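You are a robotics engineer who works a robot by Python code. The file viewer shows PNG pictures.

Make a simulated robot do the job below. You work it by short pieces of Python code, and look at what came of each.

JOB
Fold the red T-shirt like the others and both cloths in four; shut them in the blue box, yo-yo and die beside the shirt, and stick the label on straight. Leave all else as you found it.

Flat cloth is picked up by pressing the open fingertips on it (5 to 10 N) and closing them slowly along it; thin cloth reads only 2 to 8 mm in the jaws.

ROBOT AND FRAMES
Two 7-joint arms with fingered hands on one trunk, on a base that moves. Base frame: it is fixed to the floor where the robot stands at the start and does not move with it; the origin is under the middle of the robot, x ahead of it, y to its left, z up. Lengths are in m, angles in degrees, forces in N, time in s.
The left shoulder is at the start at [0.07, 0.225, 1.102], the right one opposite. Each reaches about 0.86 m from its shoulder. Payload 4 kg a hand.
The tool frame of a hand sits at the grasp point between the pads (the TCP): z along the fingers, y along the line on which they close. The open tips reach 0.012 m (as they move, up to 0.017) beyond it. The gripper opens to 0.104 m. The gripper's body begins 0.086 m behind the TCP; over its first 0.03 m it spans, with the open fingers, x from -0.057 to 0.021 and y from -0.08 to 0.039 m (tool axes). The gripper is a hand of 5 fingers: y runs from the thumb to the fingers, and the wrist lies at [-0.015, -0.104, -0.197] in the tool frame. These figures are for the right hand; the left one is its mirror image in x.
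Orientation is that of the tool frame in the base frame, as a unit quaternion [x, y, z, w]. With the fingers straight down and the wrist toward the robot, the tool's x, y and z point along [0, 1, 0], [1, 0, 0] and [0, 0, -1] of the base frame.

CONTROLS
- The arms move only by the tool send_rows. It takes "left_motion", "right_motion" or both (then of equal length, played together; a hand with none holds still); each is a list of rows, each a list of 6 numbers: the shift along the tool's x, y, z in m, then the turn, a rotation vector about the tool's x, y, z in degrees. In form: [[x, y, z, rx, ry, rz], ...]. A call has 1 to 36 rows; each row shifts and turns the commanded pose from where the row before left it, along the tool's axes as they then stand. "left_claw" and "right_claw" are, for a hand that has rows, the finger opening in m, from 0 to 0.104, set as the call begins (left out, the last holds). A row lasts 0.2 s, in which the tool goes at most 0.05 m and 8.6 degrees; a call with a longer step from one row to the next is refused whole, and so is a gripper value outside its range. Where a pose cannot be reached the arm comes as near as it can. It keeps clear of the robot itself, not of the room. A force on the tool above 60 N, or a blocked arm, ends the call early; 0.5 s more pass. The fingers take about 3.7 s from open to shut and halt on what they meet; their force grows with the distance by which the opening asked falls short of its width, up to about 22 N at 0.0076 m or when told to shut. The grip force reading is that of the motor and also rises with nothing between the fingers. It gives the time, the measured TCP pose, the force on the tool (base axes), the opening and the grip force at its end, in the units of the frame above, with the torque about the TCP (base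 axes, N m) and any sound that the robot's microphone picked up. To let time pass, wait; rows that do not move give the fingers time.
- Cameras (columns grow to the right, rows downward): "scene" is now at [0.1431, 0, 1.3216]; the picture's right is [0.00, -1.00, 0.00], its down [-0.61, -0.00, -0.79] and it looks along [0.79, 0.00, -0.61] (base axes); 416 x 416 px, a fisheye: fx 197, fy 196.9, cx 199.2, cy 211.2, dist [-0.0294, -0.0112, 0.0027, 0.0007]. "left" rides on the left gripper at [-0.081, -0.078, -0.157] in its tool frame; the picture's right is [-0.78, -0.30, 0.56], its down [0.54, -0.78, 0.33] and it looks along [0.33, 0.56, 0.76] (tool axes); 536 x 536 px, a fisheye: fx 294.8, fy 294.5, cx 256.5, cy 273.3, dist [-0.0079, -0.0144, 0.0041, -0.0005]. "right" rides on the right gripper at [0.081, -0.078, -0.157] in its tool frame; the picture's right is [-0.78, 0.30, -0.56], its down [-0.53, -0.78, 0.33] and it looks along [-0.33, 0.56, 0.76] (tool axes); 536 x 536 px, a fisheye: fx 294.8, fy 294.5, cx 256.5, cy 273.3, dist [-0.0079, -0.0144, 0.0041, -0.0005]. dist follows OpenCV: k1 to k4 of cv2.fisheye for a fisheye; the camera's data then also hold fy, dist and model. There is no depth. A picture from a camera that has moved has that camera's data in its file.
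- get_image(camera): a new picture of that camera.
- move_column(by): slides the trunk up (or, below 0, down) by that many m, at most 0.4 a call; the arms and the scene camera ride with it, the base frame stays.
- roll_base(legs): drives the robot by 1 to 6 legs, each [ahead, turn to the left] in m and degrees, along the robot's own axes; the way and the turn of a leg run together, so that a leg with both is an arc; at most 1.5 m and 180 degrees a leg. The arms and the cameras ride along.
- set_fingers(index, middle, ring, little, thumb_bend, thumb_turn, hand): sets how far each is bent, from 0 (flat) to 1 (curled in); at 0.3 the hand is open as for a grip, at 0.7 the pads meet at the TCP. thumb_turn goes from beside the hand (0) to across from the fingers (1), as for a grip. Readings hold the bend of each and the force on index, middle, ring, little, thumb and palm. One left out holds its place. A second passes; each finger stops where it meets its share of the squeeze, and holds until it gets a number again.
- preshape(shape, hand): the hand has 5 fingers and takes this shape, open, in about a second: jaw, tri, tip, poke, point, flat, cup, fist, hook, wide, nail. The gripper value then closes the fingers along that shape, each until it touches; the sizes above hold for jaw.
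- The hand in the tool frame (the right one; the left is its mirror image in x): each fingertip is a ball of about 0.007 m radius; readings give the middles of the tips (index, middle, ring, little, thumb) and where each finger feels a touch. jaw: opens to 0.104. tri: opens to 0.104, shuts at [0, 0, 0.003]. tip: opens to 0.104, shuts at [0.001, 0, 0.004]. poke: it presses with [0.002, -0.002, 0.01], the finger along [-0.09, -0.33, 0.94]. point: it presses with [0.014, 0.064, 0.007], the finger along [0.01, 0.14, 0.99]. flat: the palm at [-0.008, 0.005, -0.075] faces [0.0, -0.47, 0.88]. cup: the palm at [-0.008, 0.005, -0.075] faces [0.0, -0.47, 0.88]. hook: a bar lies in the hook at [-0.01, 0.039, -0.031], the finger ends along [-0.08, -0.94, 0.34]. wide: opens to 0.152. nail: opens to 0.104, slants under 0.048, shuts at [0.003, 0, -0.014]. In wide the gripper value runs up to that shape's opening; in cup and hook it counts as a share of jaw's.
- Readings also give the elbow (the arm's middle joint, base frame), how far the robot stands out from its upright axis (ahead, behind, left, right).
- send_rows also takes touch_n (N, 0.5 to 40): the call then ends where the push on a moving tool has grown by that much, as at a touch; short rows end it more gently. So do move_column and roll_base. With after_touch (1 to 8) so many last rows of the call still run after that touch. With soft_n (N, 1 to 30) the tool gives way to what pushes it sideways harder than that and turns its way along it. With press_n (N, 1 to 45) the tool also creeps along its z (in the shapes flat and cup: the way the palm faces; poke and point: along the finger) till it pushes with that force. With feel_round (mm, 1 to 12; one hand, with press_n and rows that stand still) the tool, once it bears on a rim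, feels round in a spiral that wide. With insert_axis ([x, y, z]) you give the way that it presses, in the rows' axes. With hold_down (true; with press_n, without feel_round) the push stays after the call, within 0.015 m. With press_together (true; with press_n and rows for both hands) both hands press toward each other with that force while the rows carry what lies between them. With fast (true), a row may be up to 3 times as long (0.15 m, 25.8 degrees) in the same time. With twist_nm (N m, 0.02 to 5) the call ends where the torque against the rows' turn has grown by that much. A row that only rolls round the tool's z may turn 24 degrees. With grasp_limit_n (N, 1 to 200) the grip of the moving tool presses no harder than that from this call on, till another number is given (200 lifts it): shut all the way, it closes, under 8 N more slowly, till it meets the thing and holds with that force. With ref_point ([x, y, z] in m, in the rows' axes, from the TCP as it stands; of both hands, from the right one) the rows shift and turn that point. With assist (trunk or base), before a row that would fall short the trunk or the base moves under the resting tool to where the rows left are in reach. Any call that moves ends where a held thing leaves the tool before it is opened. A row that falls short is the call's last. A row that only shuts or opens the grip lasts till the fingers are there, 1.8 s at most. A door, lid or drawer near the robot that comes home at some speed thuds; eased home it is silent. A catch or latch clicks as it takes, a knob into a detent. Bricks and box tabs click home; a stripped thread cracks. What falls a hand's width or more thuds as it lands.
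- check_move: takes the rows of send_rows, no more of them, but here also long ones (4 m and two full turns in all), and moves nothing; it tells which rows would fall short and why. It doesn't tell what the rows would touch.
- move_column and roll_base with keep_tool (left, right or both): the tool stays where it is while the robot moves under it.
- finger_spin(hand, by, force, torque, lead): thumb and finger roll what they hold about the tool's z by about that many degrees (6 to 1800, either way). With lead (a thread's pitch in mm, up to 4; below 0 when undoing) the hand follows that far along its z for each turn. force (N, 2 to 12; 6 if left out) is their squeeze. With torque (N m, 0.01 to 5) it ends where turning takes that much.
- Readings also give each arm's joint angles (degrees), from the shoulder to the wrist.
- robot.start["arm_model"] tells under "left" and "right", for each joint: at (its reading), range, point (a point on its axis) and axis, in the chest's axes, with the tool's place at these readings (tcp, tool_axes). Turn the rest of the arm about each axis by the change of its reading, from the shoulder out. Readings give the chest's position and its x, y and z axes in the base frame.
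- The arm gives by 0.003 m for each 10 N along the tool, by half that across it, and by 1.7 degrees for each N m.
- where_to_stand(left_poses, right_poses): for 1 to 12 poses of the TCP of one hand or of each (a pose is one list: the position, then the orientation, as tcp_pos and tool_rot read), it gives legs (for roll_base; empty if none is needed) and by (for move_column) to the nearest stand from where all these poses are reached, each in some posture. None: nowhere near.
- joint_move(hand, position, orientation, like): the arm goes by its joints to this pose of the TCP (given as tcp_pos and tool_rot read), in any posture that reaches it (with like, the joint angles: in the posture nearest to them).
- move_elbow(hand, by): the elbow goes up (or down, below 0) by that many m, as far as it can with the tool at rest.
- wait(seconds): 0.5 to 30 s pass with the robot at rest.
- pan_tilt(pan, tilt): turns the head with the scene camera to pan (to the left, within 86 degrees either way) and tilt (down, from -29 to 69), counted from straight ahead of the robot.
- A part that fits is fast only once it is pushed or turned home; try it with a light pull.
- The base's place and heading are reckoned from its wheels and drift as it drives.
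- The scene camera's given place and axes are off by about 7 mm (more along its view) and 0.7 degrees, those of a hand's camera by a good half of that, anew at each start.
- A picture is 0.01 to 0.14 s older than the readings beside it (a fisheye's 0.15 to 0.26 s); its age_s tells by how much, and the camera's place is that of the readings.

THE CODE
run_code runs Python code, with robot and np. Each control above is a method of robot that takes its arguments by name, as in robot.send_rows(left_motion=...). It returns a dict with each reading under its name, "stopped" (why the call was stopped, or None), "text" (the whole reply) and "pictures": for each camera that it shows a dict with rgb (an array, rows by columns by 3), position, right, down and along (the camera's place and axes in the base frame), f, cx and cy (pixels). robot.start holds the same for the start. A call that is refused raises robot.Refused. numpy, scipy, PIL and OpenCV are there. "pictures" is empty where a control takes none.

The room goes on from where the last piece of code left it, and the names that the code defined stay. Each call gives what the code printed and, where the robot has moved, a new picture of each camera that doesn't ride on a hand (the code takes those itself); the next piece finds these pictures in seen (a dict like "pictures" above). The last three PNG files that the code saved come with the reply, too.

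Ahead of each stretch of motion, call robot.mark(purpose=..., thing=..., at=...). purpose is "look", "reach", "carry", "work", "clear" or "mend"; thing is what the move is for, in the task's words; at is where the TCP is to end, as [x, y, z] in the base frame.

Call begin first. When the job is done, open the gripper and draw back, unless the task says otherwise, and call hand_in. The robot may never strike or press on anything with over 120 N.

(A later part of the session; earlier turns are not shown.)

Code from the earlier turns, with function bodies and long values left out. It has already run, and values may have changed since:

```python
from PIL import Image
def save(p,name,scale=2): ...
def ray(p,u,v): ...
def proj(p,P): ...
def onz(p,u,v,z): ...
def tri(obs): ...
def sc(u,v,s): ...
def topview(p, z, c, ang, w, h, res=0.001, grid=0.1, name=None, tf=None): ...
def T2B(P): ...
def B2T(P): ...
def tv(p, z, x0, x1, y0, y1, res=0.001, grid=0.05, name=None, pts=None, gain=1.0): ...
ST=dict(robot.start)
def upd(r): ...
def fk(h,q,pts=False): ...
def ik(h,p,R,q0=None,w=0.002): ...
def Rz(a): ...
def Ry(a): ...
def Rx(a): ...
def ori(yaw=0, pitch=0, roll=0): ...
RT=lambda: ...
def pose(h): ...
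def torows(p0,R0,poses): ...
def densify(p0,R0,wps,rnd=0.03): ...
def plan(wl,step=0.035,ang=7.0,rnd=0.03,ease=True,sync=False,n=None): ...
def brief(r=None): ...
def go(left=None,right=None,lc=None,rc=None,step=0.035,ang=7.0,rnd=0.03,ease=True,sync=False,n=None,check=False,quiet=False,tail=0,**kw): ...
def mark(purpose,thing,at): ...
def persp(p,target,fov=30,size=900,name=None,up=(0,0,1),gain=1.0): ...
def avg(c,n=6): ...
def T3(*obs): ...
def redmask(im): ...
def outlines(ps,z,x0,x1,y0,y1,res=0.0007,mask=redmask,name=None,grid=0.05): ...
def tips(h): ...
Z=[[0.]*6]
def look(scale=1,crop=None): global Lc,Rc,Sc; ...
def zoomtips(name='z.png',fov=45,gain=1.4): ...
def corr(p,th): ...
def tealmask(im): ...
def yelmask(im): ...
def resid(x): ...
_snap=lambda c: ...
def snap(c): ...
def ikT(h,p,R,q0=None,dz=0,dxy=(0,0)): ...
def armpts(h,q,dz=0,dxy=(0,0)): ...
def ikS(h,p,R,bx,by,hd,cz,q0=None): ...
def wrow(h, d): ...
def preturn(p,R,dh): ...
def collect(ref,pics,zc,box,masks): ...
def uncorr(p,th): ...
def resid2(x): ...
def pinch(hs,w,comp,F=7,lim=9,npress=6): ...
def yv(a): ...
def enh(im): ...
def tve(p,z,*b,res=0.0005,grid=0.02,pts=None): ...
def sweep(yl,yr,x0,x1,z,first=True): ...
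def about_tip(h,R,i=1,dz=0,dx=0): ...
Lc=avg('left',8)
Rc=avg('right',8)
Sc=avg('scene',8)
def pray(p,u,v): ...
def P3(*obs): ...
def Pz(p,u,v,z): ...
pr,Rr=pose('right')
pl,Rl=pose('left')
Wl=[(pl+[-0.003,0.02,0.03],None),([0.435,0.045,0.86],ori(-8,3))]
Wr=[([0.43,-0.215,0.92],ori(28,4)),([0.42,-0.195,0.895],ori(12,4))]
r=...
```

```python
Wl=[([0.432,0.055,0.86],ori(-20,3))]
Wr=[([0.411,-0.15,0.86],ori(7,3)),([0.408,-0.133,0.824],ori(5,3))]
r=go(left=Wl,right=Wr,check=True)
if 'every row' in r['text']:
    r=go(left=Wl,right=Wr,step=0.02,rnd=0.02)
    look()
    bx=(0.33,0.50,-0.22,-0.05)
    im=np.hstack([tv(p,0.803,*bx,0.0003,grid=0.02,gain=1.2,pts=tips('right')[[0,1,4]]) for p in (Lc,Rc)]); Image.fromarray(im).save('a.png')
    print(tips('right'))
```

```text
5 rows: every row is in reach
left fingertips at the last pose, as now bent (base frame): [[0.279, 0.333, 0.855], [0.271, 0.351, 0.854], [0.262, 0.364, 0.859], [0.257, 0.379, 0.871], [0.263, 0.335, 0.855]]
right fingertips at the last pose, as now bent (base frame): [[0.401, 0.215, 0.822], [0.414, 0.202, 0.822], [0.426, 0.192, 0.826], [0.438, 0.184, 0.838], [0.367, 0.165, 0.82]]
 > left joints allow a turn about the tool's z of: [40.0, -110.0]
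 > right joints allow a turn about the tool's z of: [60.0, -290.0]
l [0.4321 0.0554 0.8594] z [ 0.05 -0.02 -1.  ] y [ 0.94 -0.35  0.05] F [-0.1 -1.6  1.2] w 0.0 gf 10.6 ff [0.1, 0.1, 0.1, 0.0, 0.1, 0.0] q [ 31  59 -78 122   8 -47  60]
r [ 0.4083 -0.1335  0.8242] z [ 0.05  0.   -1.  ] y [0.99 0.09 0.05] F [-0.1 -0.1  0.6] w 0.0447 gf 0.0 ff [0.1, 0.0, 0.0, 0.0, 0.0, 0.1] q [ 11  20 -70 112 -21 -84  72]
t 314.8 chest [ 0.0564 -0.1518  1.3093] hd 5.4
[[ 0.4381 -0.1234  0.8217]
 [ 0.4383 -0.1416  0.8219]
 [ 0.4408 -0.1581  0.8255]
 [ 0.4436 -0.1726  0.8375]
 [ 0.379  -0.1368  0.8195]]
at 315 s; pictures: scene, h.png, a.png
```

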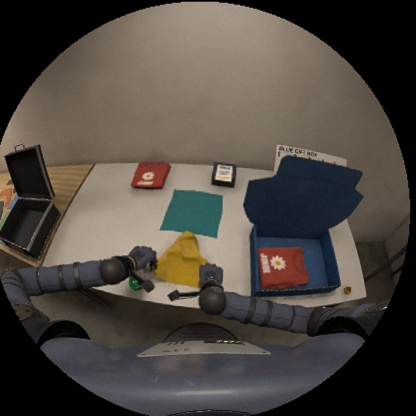

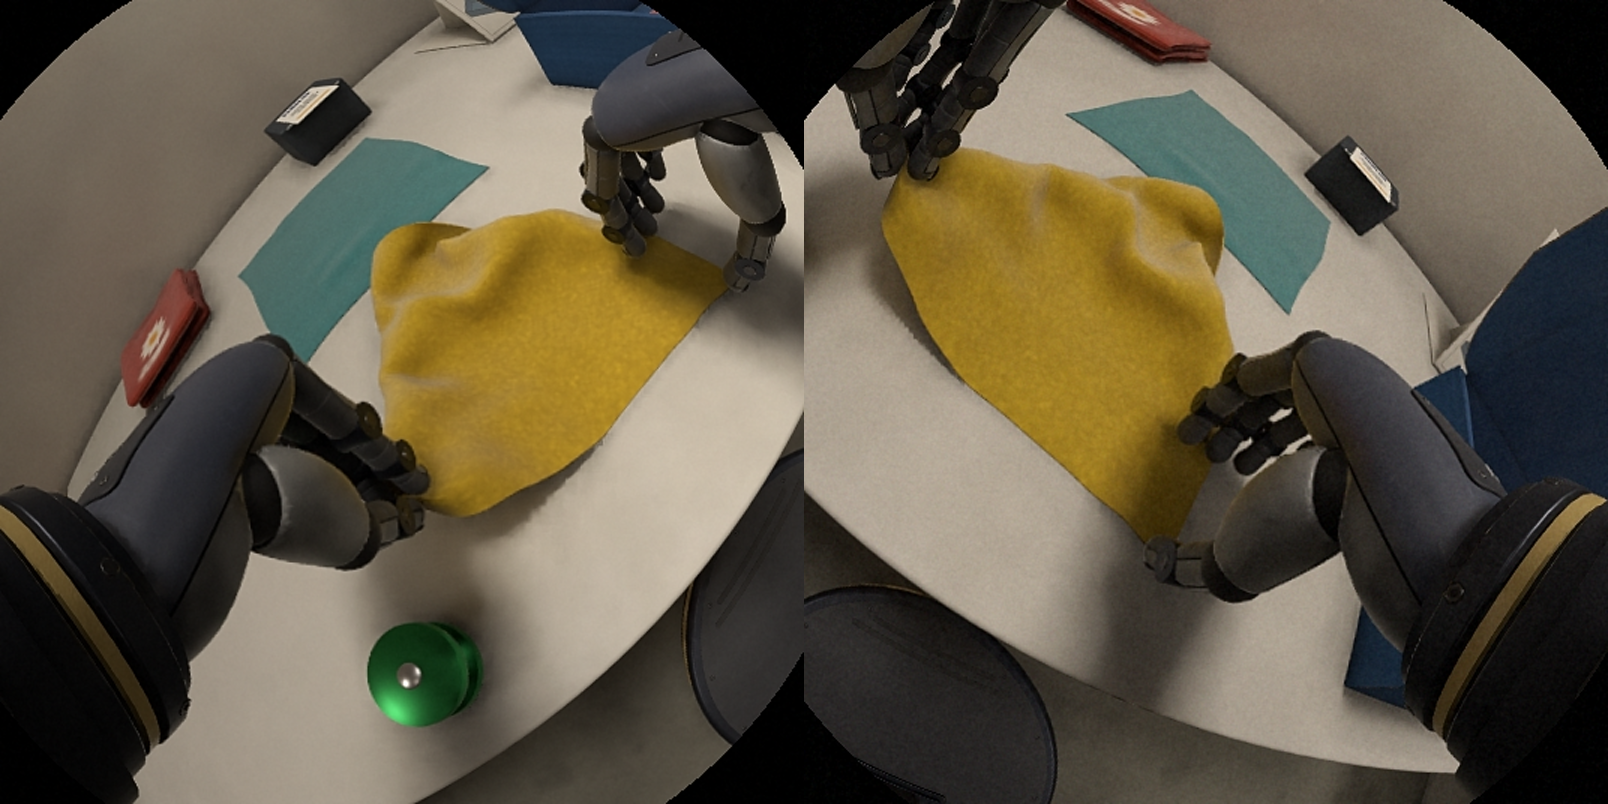

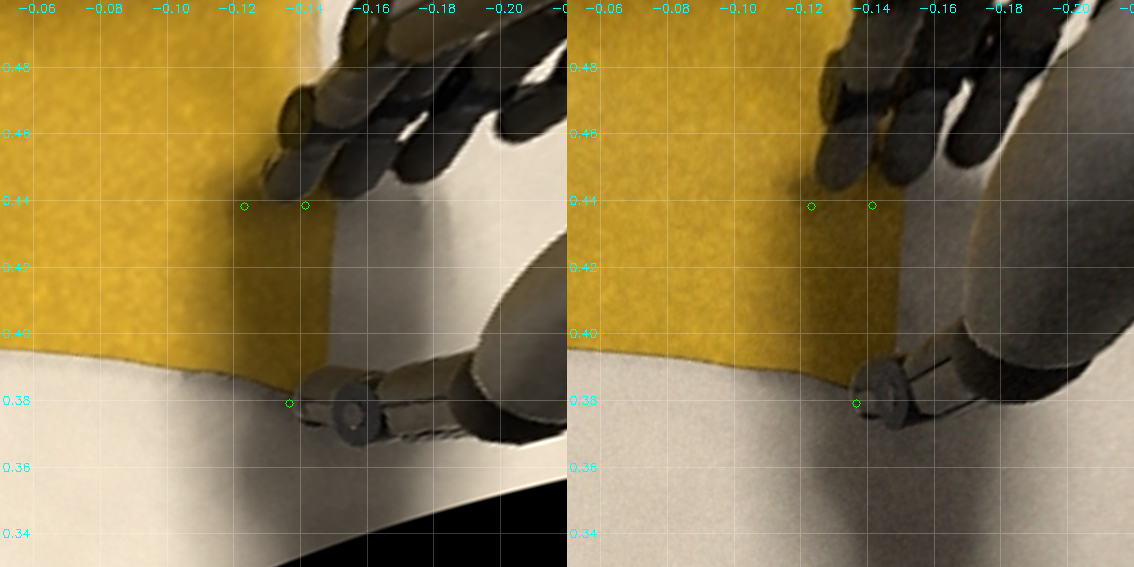

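```python
def pinch2(hs,w,comp,shift=None,F=7,lim=11,npress=7):
    a={h+'_motion':([wrow(h,shift[h])] if shift and h in shift else Z)+Z*(npress-1) for h in hs}
    r=upd(robot.send_rows(**a,press_n=F))
    for h in hs: print(h,'pressed',pose(h)[0],ST[h+'_contact_force'],np.round(tips(h)[[0,1,4]],4).tolist())
    n=int(round(w/0.028/0.2))
    r=upd(robot.send_rows(**{h+'_motion':[wrow(h,np.array(comp[h])/n)]*n+Z*4 for h in hs},**{h+'_claw':0 for h in hs},press_n=F,grasp_limit_n=lim)); brief(r)
    for h in hs: print(h,np.array(ST[h+'_fingertips'])[[0,1,4]].tolist())
pinch2(['right'],0.045,{'right':[0.014,0.001,0]},shift={'right':[-0.004,0.003,-0.003]})
look(); zoomtips()
```

```text
right pressed [ 0.4044 -0.1299  0.8132] [-0.5, -1.8, 6.8] [[0.4343, -0.1198, 0.8107], [0.4344, -0.1379, 0.8108], [0.3752, -0.1329, 0.8081]]
 > left_mean force: [1.25, -0.31, 0.49]
 > right_mean force: [-2.51, -2.13, 6.51]
 > right joints allow a turn about the tool's z of: [60.0, -100.0]
l [0.4319 0.0551 0.8595] z [ 0.05 -0.02 -1.  ] y [ 0.94 -0.35  0.05] F [ 0.7 -1.   0.6] w 0.0 gf 11.2 ff [0.1, 0.1, 0.1, 0.1, 0.0, 0.0] q [ 31  59 -78 122   8 -47  60]
r [ 0.4178 -0.1282  0.8126] z [ 0.05  0.   -1.  ] y [0.99 0.09 0.05] F [-2.  -0.   3.5] w 0.0 gf 11.6 ff [0.1, 0.0, 0.0, 0.0, 0.0, 0.0] q [ 12  19 -69 109 -20 -82  72]
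t 319.3 chest [ 0.0561 -0.1519  1.3092] hd 5.4
right [[0.0089, 0.0007, 0.0044], [-0.0106, -0.0008, 0.0043], [0.0002, -0.0039, 0.0034]]
at 319 s; pictures: scene, h.png, z.png
```

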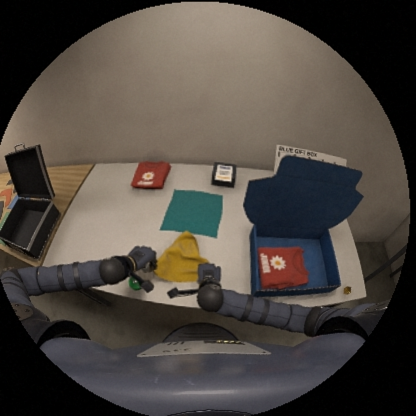

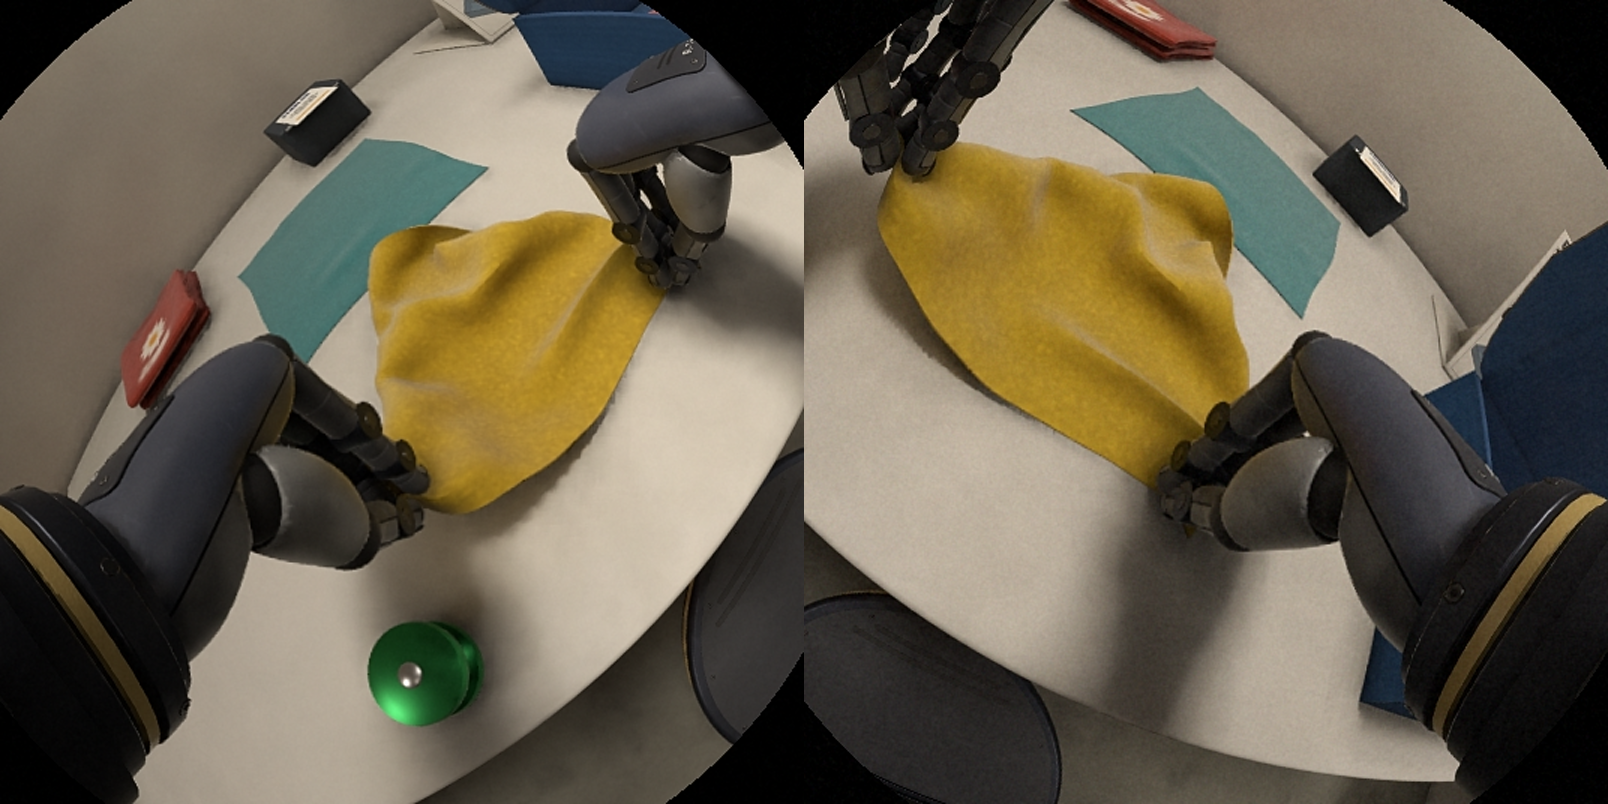

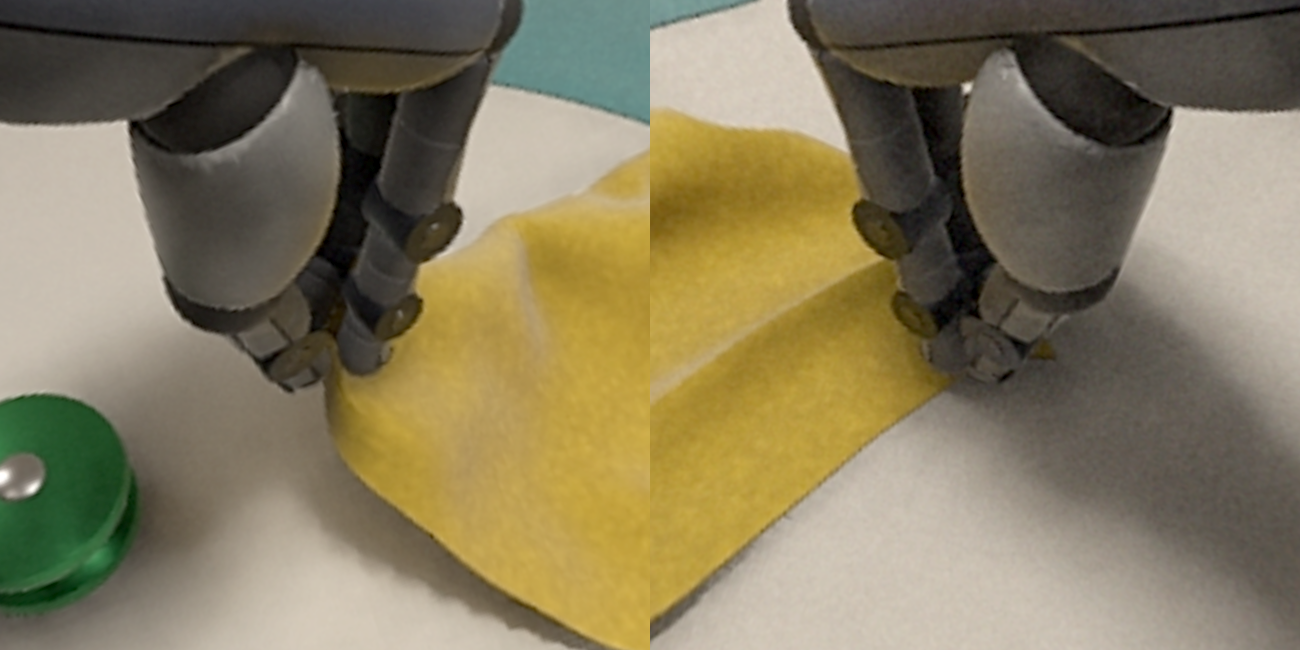

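```python
pr,Rr=pose('right')
mark('mend','yellow cloth: regrip the corner',[0.434,-0.13,0.813])
r=go(right=[(pr+[0,0,0.016],None)],step=0.01,quiet=True)
r=go(right=[([0.432,-0.130,0.827],ori(5,0.5))],rc=0.048,n=8)
look()
bx=(0.35,0.52,-0.22,-0.05)
im=np.hstack([tv(p,0.803,*bx,0.0003,grid=0.02,gain=1.2,pts=tips('right')[[0,1,4]]) for p in (Lc,Rc)]); Image.fromarray(im).save('a.png')
print(tips('right'))
```

```text
> right joints allow a turn about the tool's z of: [60.0, -270.0]
l [0.4322 0.0553 0.8595] z [ 0.05 -0.02 -1.  ] y [ 0.94 -0.35  0.05] F [ 0.7 -1.   0.4] w 0.0 gf 10.7 ff [0.0, 0.1, 0.0, 0.0, 0.1, 0.1] q [ 31  59 -78 122   8 -47  60]
r [ 0.4322 -0.1294  0.8266] z [ 0.01 -0.   -1.  ] y [1.   0.09 0.01] F [-0.9  0.2  0.6] w 0.0478 gf 0.1 ff [0.0, 0.0, 0.1, 0.1, 0.0, 0.0] q [ 14  19 -66 110 -15 -84  69]
t 322.7 chest [ 0.0565 -0.1518  1.3093] hd 5.4
[[ 0.4631 -0.1199  0.8224]
 [ 0.4643 -0.1377  0.8224]
 [ 0.4665 -0.153   0.8278]
 [ 0.4686 -0.1697  0.8392]
 [ 0.4006 -0.1317  0.8231]]
at 323 s; pictures: scene, h.png, a.png
```

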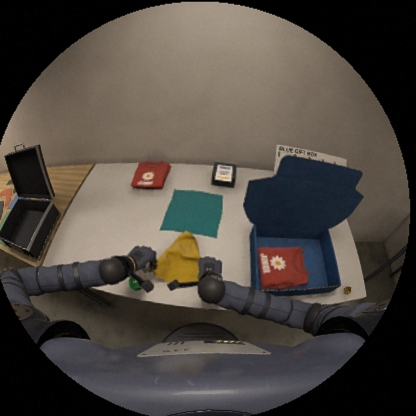

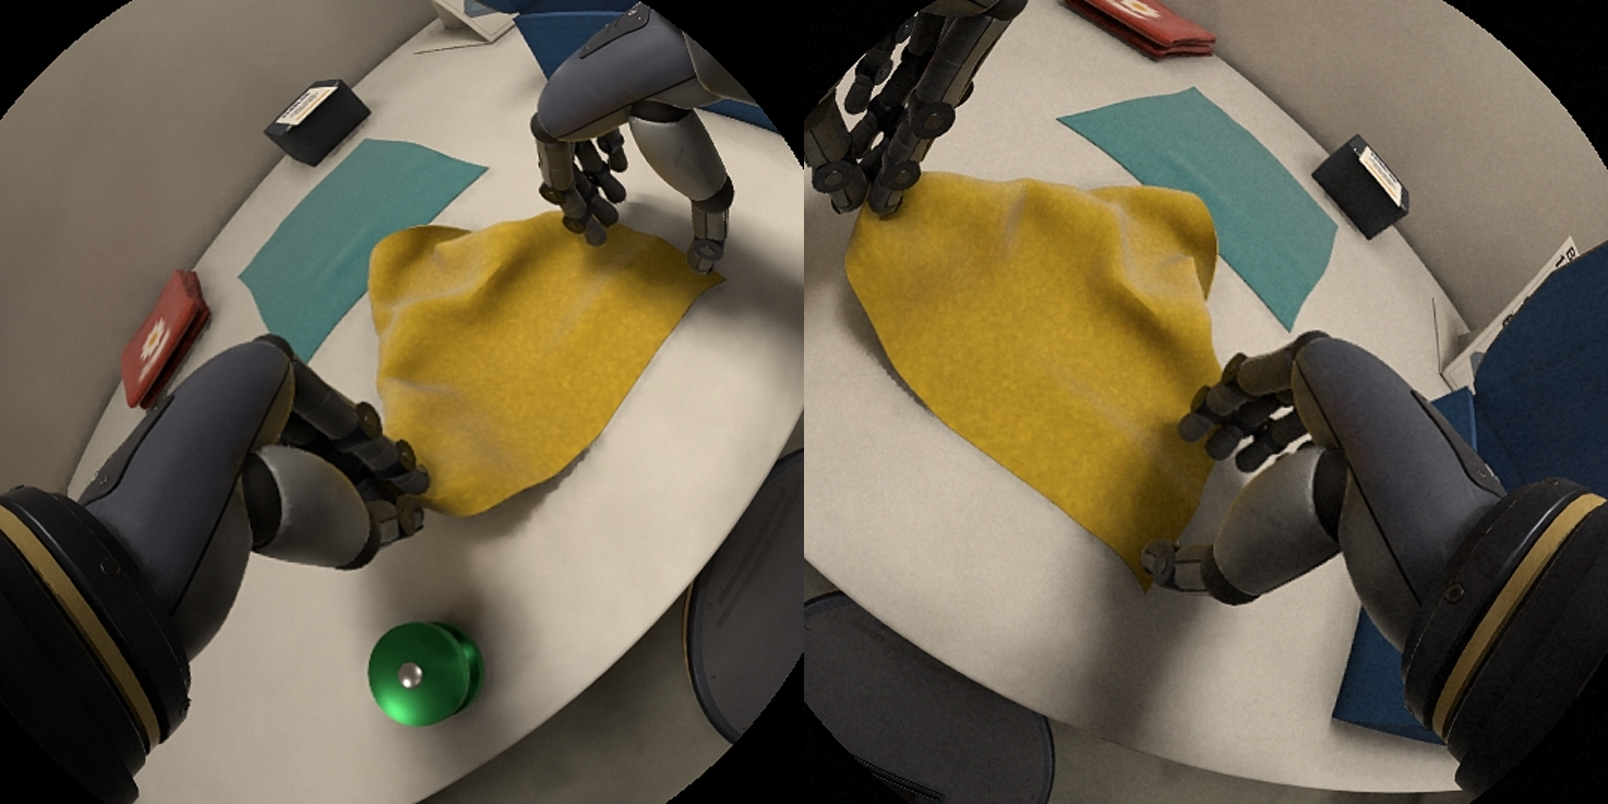

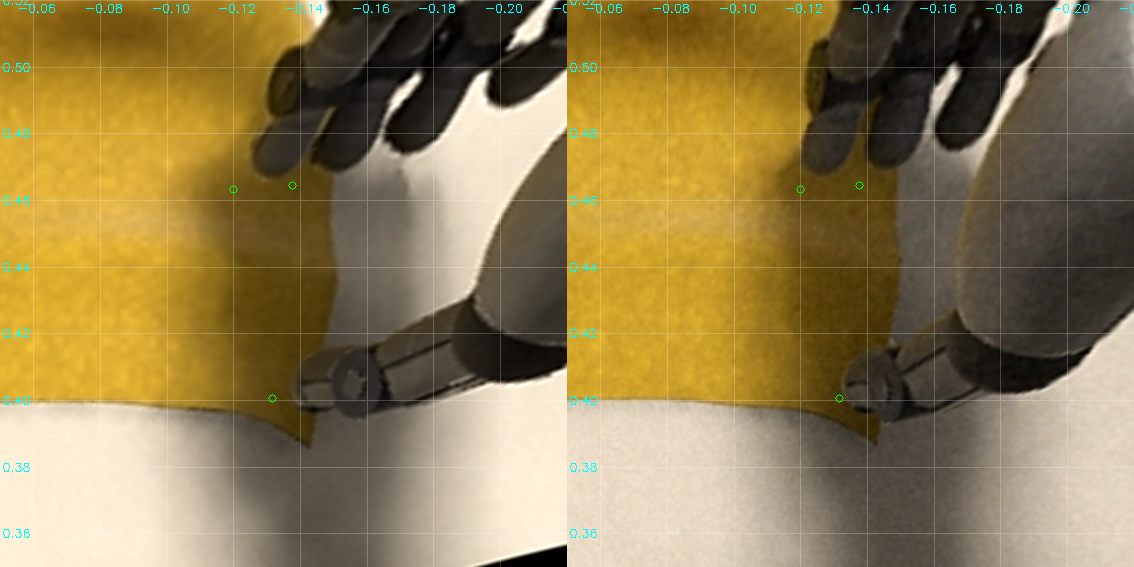

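```python
r=go(right=[([0.4185,-0.125,0.820],ori(4,1.5))],step=0.01,quiet=True)
print(tips('right')[[0,1,4]])
pinch2(['right'],0.048,{'right':[0.011,0.001,0]},F=8,npress=6)
look(); zoomtips()
```

```text
[[ 0.4499 -0.1166  0.8164]
 [ 0.4508 -0.1344  0.8164]
 [ 0.3872 -0.1271  0.8159]]
right pressed [ 0.4189 -0.1246  0.8123] [0.5, -1.3, 8.3] [[0.4501, -0.1156, 0.8086], [0.4509, -0.1334, 0.8085], [0.387, -0.1273, 0.8088]]
 > left_mean force: [1.04, -0.01, 0.77]
 > right_mean force: [-2.04, -1.82, 8.12]
 > right joints allow a turn about the tool's z of: [60.0, -270.0]
l [0.4316 0.0551 0.8598] z [ 0.05 -0.01 -1.  ] y [ 0.94 -0.35  0.05] F [ 0.7 -0.3  1.2] w 0.0 gf 11.3 ff [0.1, 0.0, 0.1, 0.1, 0.0, 0.0] q [ 31  59 -78 122   8 -47  60]
r [ 0.4296 -0.1239  0.8131] z [ 0.03  0.01 -1.  ] y [1.   0.07 0.03] F [-2.1  0.2  8.3] w 0.0 gf 11.0 ff [0.1, 0.1, 0.0, 0.0, 0.2, 0.0] q [ 12  18 -67 107 -18 -82  71]
t 328.3 chest [ 0.0556 -0.152   1.3093] hd 5.4
right [[0.0066, 0.0009, 0.0034], [-0.0099, 0.0013, 0.0038], [0.0018, -0.0138, 0.0045]]
at 328 s; pictures: scene, h.png, z.png
```

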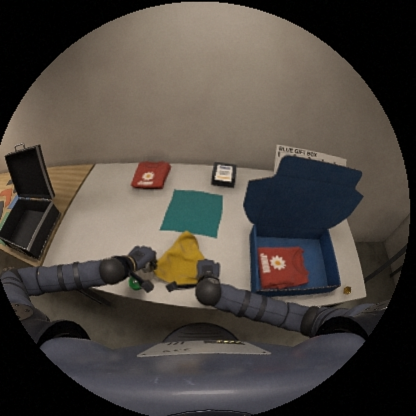

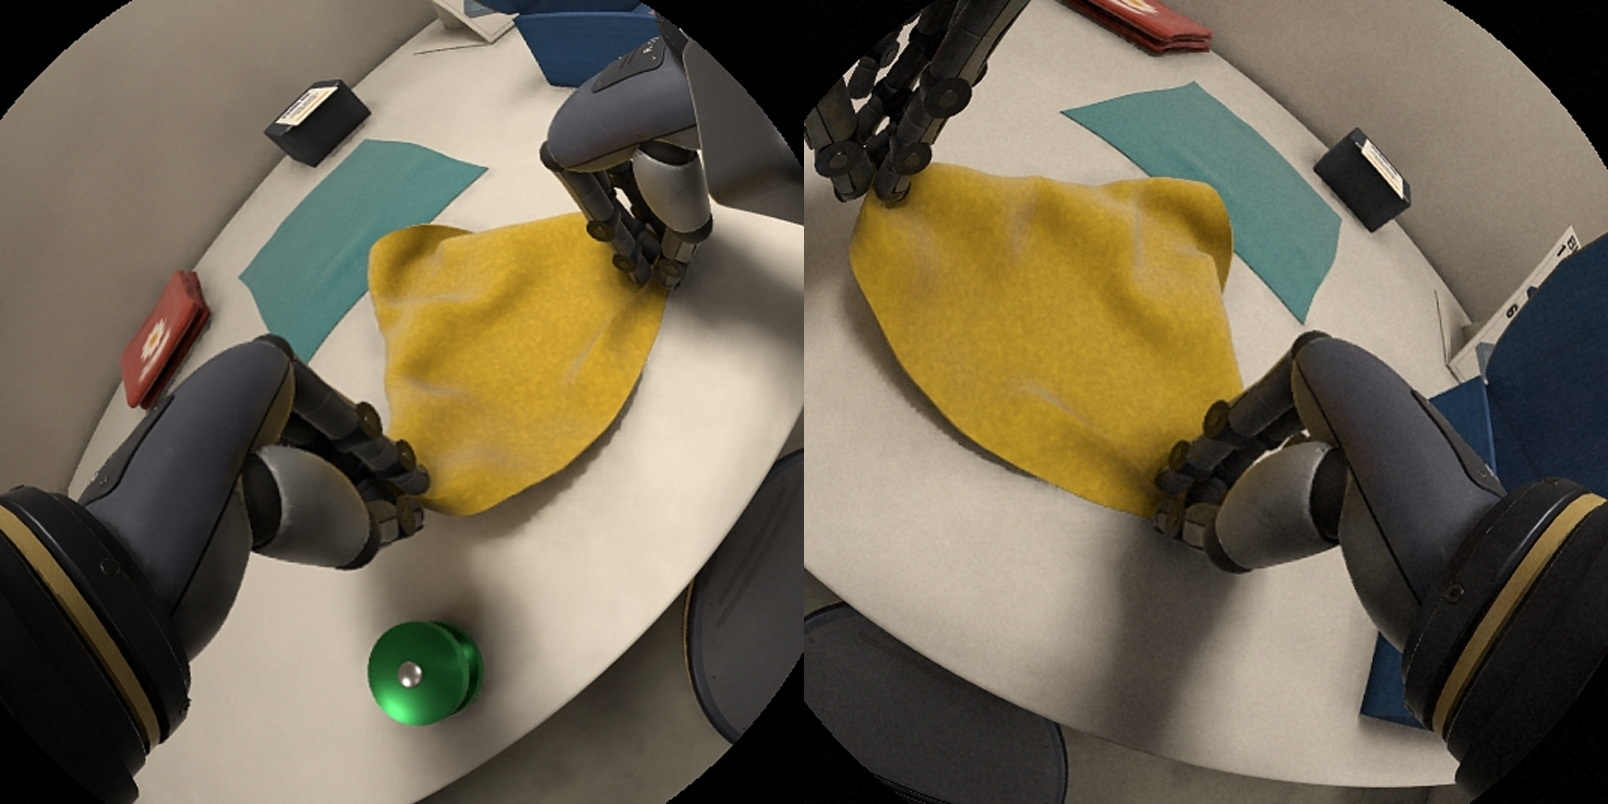

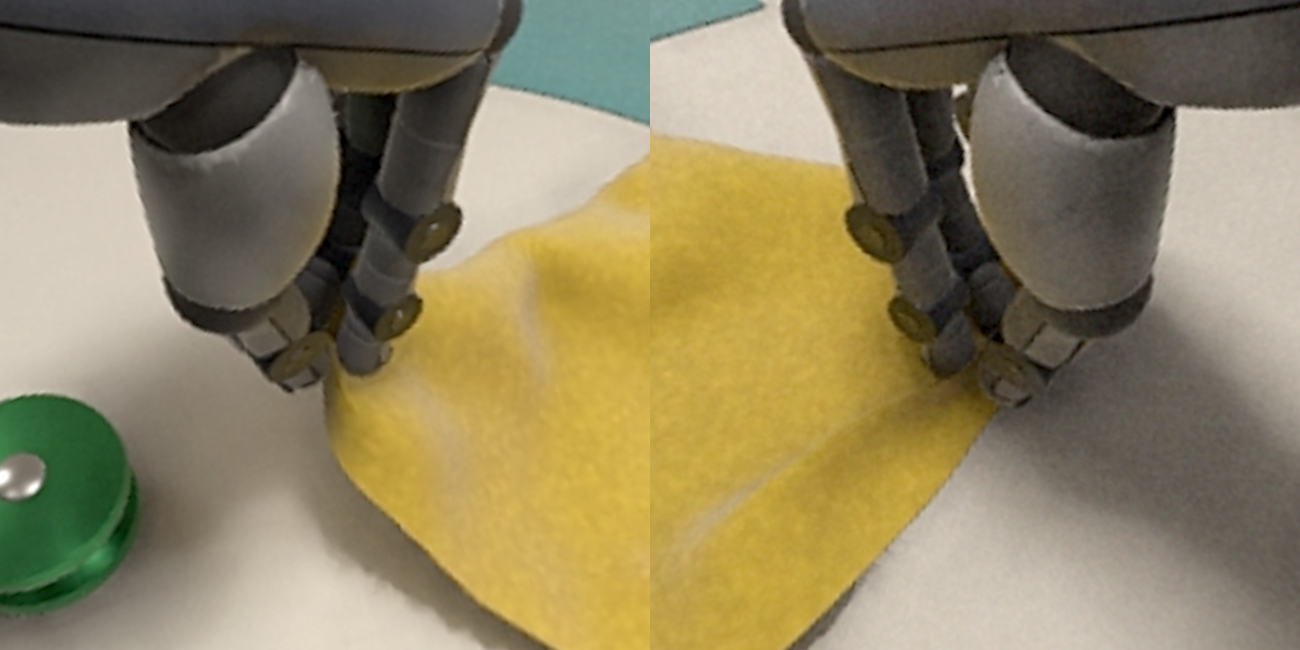

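```python
pl,Rl=pose('left'); pr,Rr=pose('right')
Wl=[([0.435,0.057,0.885],ori(-18,3)),([0.47,0.059,0.98],ori(-14,3)),([0.53,0.059,1.075],ori(-12,3))]
Wr=[([0.432,-0.135,0.875],ori(10,3)),([0.47,-0.139,0.98],ori(12,3)),([0.53,-0.139,1.075],ori(12,3))]
r=go(left=Wl,right=Wr,check=True)
if 'every row' in r['text']:
    mark('mend','yellow cloth: hang it out straight',[0.53,-0.04,1.075])
    r=go(left=Wl,right=Wr,step=0.022,rnd=0.04,sync=True,tail=2)
    look()
    Image.fromarray(np.hstack([persp(p,[0.53,-0.04,0.95],f,650,gain=1.3)['rgb'] for p,f in((Lc,70),(Sc,35),(Rc,70))])).save('z.png')
```

```text
11 rows: every row is in reach
left fingertips at the last pose, as now bent (base frame): [[0.347, 0.406, 1.07], [0.337, 0.423, 1.069], [0.326, 0.434, 1.074], [0.319, 0.449, 1.086], [0.332, 0.407, 1.07]]
right fingertips at the last pose, as now bent (base frame): [[0.474, 0.272, 1.068], [0.487, 0.264, 1.067], [0.502, 0.252, 1.071], [0.515, 0.245, 1.083], [0.471, 0.257, 1.066]]
 > left_mean force: [0.94, 0.07, -0.05]
 > right_mean force: [-0.75, -1.01, 0.46]
 > left joints allow a turn about the tool's z of: [220.0, -110.0]
 > right joints allow a turn about the tool's z of: [10.0, -240.0]
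l [0.5308 0.0588 1.0742] z [ 0.05 -0.02 -1.  ] y [ 0.98 -0.21  0.05] F [ 0.4 -0.4  0. ] w 0.0 gf 10.4 ff [0.0, 0.0, 0.0, 0.0, 0.1, 0.0] q [ 60  56 -64 127  46 -74  51]
r [ 0.5304 -0.1393  1.0713] z [ 0.05  0.01 -1.  ] y [0.98 0.2  0.05] F [-1.2 -0.2  0.6] w 0.0 gf 10.9 ff [0.0, 0.0, 0.0, 0.0, 0.0, 0.1] q [  39   13  -46  124   12 -110   47]
t 332.2 chest [ 0.0563 -0.1518  1.3092] hd 5.4
at 333 s; pictures: scene, h.png, z.png
```

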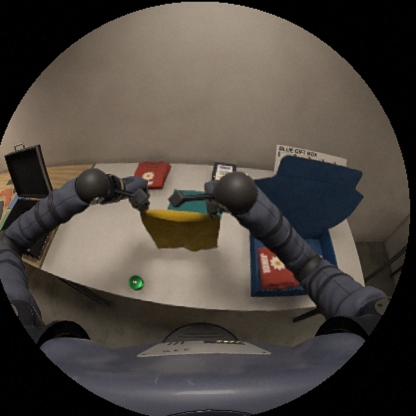

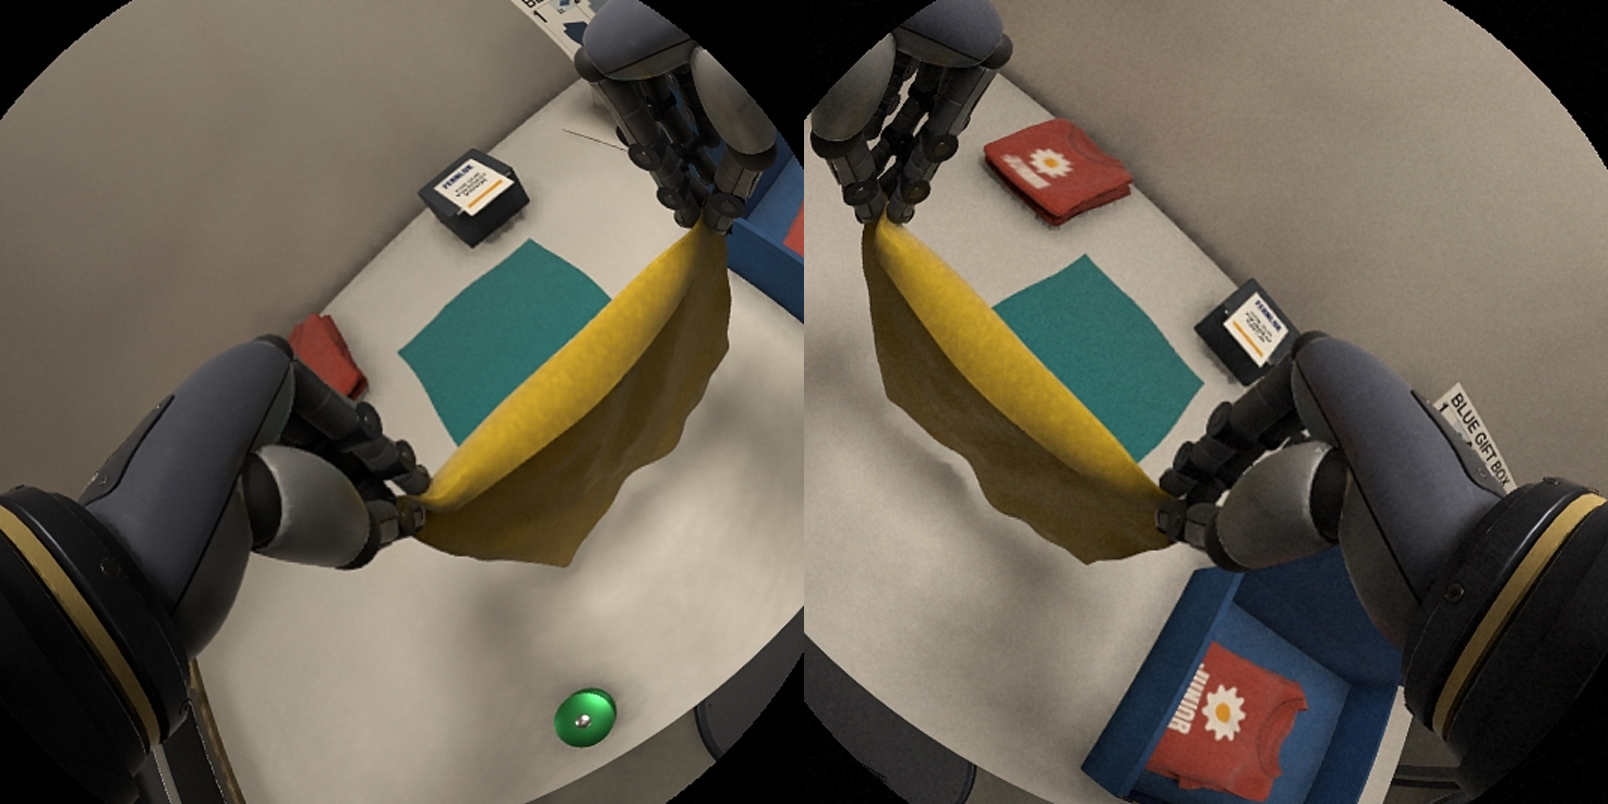

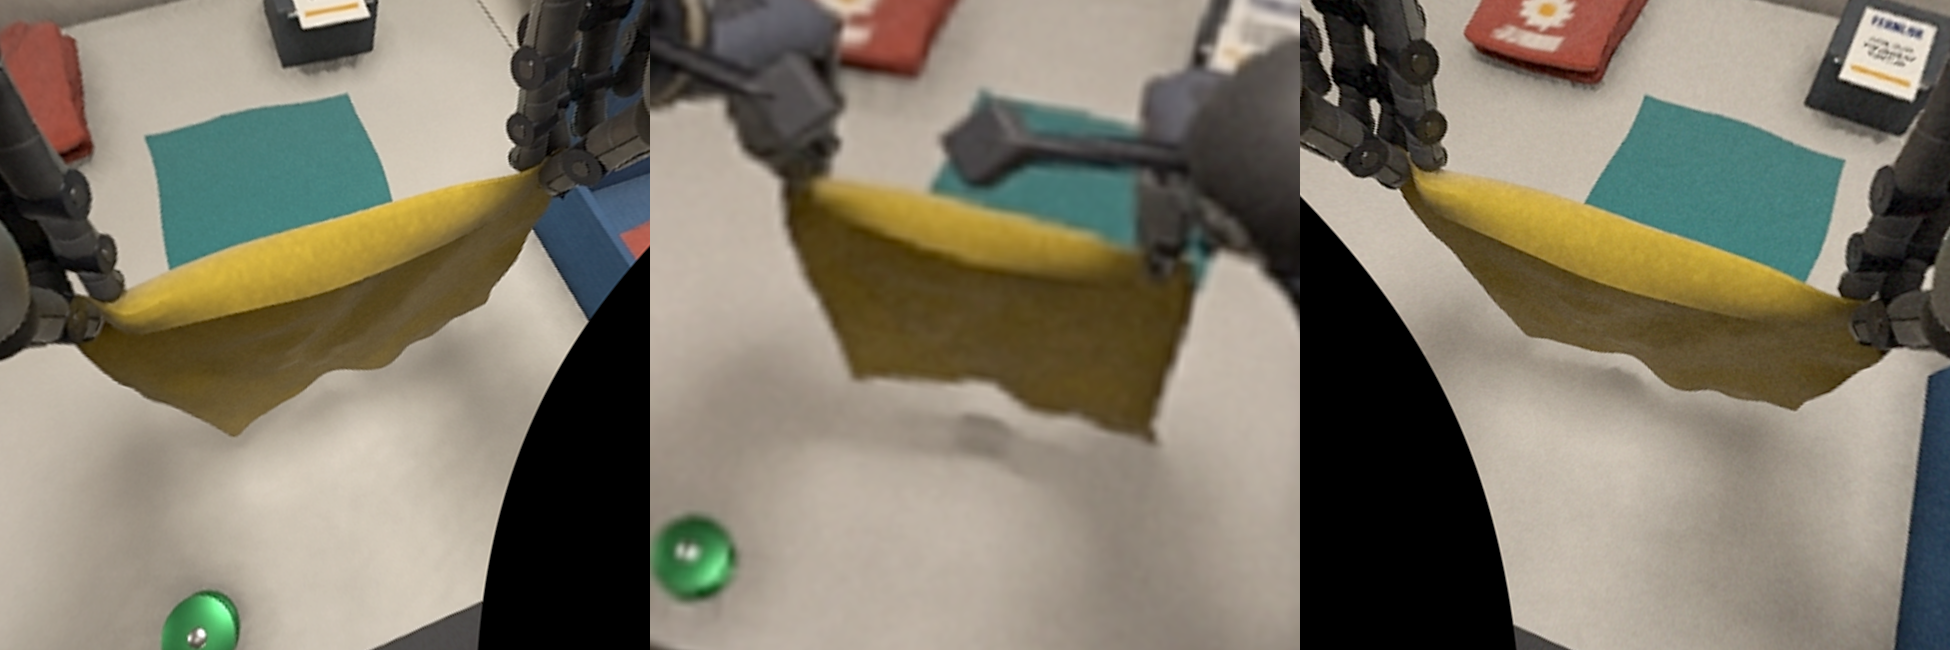

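```python
P=[(0.565,1.05,3),(0.565,1.025,3),(0.50,0.972,3),(0.425,0.925,0)]
Wl=[([x,0.059,z],ori(-12,pt)) for x,z,pt in P]
Wr=[([x,-0.139,z],ori(12,pt)) for x,z,pt in P]
r=go(left=Wl,right=Wr,check=True)
if 'every row' in r['text']:
    mark('work','yellow cloth: first fold',[0.425,-0.04,0.925])
    r=go(left=Wl,right=Wr,step=0.016,rnd=0.02,sync=True)
    look()
    bx=(0.36,0.66,-0.20,0.12)
    Image.fromarray(np.hstack([tv(p,0.802,*bx,0.00055,gain=1.2,grid=0.02) for p in (Lc,Sc,Rc)])).save('a.png')
```

```text
9 rows: every row is in reach
left fingertips at the last pose, as now bent (base frame): [[0.271, 0.333, 0.921], [0.26, 0.35, 0.92], [0.25, 0.361, 0.925], [0.243, 0.376, 0.937], [0.255, 0.334, 0.921]]
right fingertips at the last pose, as now bent (base frame): [[0.399, 0.199, 0.922], [0.412, 0.191, 0.921], [0.425, 0.179, 0.925], [0.44, 0.173, 0.937], [0.396, 0.185, 0.921]]
 > left joints allow a turn about the tool's z of: [250.0, -60.0]
 > right joints allow a turn about the tool's z of: [50.0, -270.0]
l [0.4245 0.06   0.9247] z [ 0. -0. -1.] y [ 0.98 -0.21  0.  ] F [ 2.7 -0.2  1.3] w 0.0 gf 11.3 ff [0.1, 0.0, 0.1, 0.0, 0.1, 0.0] q [ 37  62 -75 134  17 -63  64]
r [ 0.4258 -0.1394  0.9245] z [ 0.  0. -1.] y [0.98 0.2  0.  ] F [0.8 1.3 1.4] w 0.0 gf 11.3 ff [0.1, 0.0, 0.0, 0.0, 0.0, 0.1] q [ 17  20 -62 127  -7 -96  57]
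t 339.6 chest [ 0.0565 -0.152   1.3094] hd 5.4
at 340 s; pictures: scene, h.png, a.png
```

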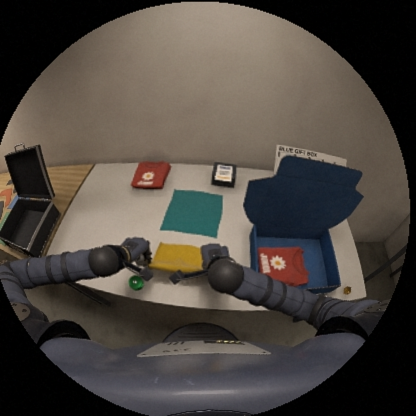

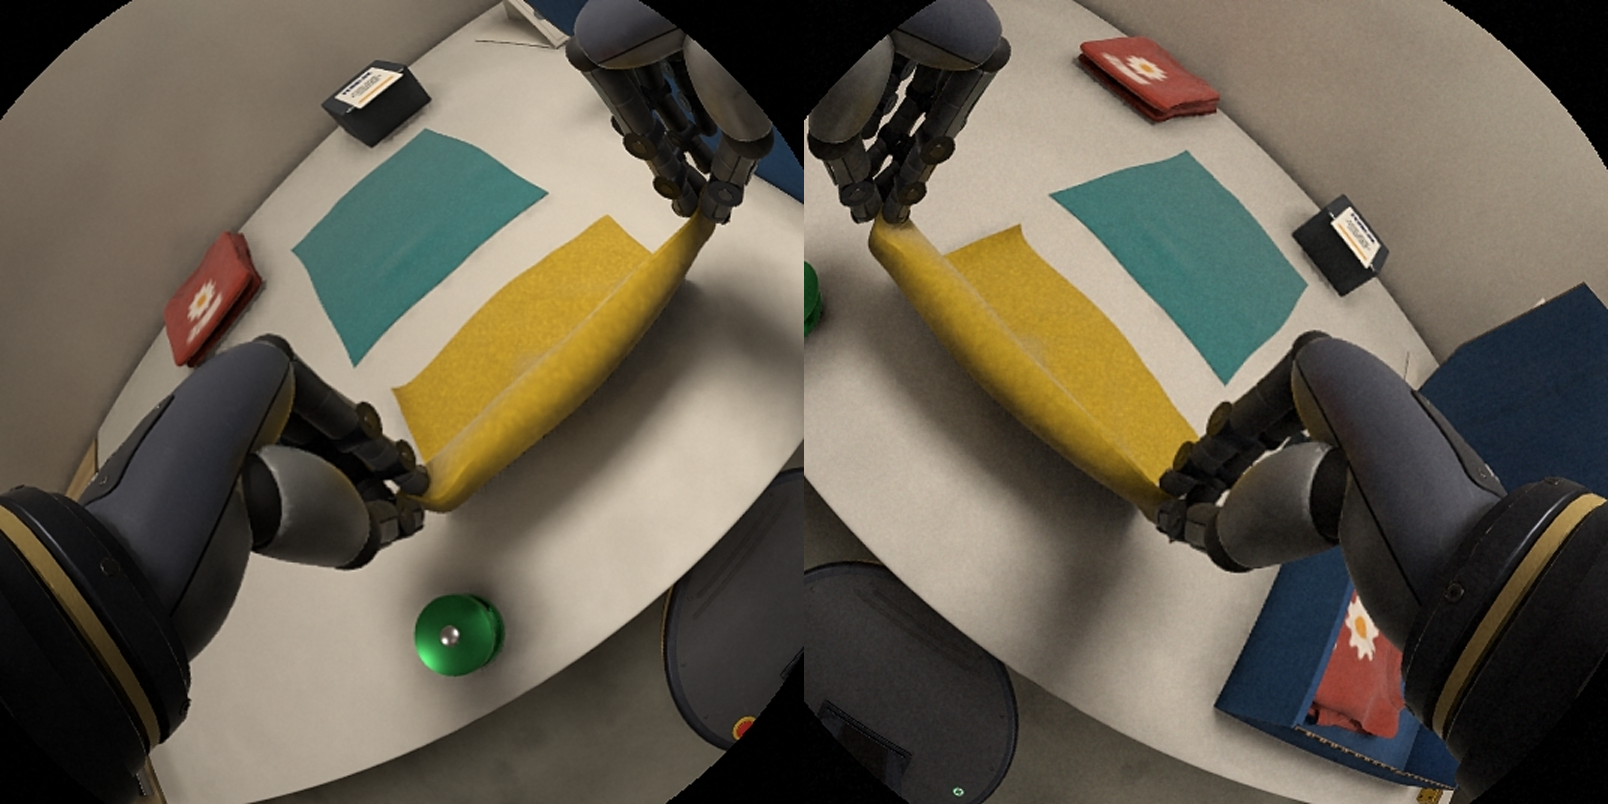

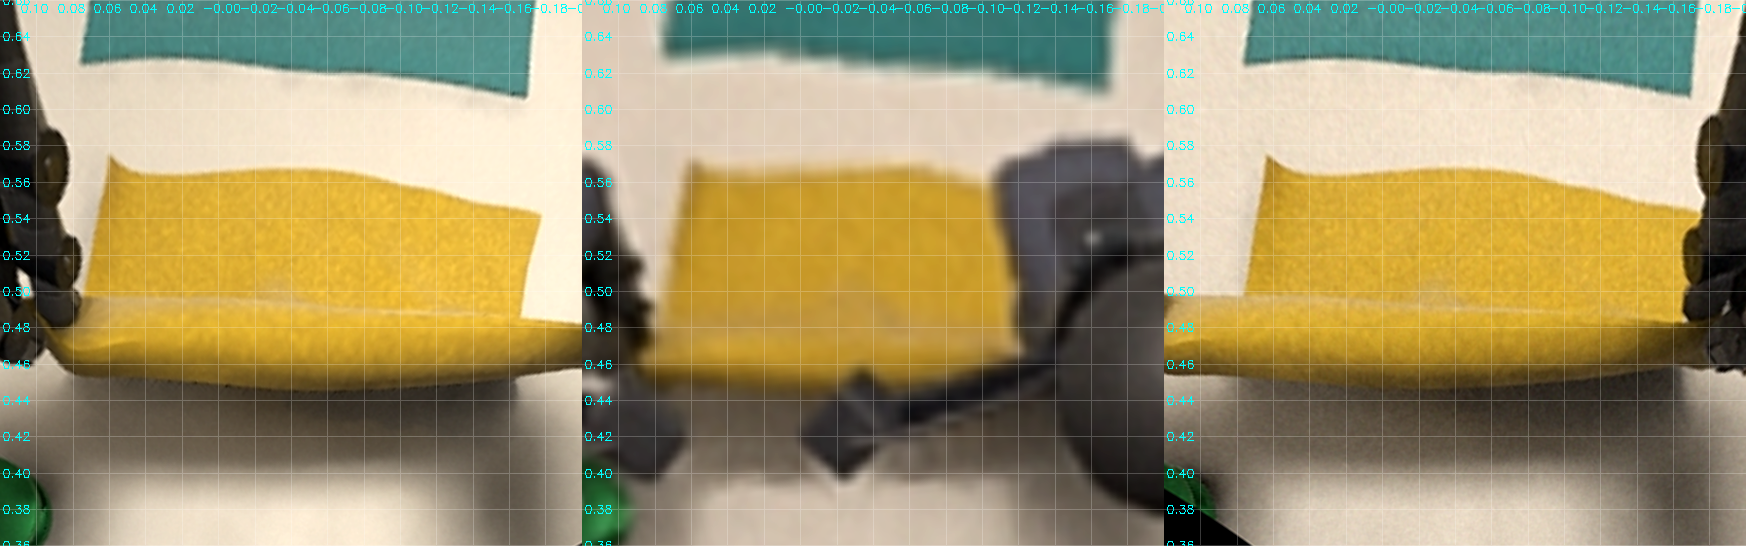

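```python
def foldpts(FL,FR,prof,inl=0.018,inr=0.021,yl=-12,yr=12):
    FL=np.array(FL);FR=np.array(FR); e=(FL-FR)/np.linalg.norm(FL-FR); n=np.array([e[1],-e[0]]); hd=np.degrees(np.arctan2(n[1],n[0]))
    Wl=[([*(FL-inl*e+s*n),z],ori(hd+yl,pt)) for s,z,pt in prof]
    Wr=[([*(FR+inr*e+s*n),z],ori(hd+yr,pt)) for s,z,pt in prof]
    return Wl,Wr,n,e
prof=[(-0.125,0.903,-6),(-0.09,0.893,-16),(-0.06,0.868,-28),(-0.04,0.834,-35)]
Wl,Wr,nF,eF=foldpts((0.568,0.061),(0.542,-0.177),prof,yl=-9,yr=11)
print([np.round(w[0],3) for w in Wl],[np.round(w[0],3) for w in Wr])
r=go(left=Wl,right=Wr,check=True)
if 'every row' in r['text']:
    r=go(left=Wl,right=Wr,step=0.014,ang=5,rnd=0.02,sync=True)
    look()
    bx=(0.36,0.66,-0.20,0.12)
    Image.fromarray(np.hstack([tv(p,0.804,*bx,0.00055,gain=1.2,grid=0.02) for p in (Lc,Sc,Rc)])).save('a.png')
```

```text
[array([0.442, 0.057, 0.903]), array([0.477, 0.053, 0.893]), array([0.506, 0.05 , 0.868]), array([0.526, 0.047, 0.834])] [array([ 0.42 , -0.143,  0.903]), array([ 0.455, -0.146,  0.893]), array([ 0.485, -0.15 ,  0.868]), array([ 0.505, -0.152,  0.834])]
8 rows: every row is in reach
left fingertips at the last pose, as now bent (base frame): [[0.35, 0.393, 0.829], [0.339, 0.41, 0.828], [0.333, 0.424, 0.834], [0.333, 0.442, 0.843], [0.336, 0.396, 0.836]]
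right fingertips at the last pose, as now bent (base frame): [[0.464, 0.244, 0.831], [0.475, 0.234, 0.83], [0.489, 0.222, 0.835], [0.506, 0.22, 0.843], [0.46, 0.232, 0.838]]
 > left joints allow a turn about the tool's z of: [80.0, -110.0]
 > right joints allow a turn about the tool's z of: [90.0, -110.0]
l [0.5264 0.0476 0.8341] z [-0.55  0.16 -0.82] y [ 0.79 -0.22 -0.57] F [-1.2  1.3  1.2] w 0.0 gf 10.7 ff [0.1, 0.1, 0.0, 0.0, 0.0, 0.0] q [ 53  30 -78  79  59 -76  29]
r [ 0.505  -0.1517  0.8341] z [-0.57 -0.05 -0.82] y [ 0.82  0.08 -0.57] F [ 0.4  0.9 -0.6] w 0.0 gf 10.8 ff [0.0, 0.0, 0.0, 0.1, 0.1, 0.0] q [ 33  12 -51  83  30 -94  48]
t 342.8 chest [ 0.0565 -0.152   1.309 ] hd 5.4
at 343 s; pictures: scene, h.png, a.png
```

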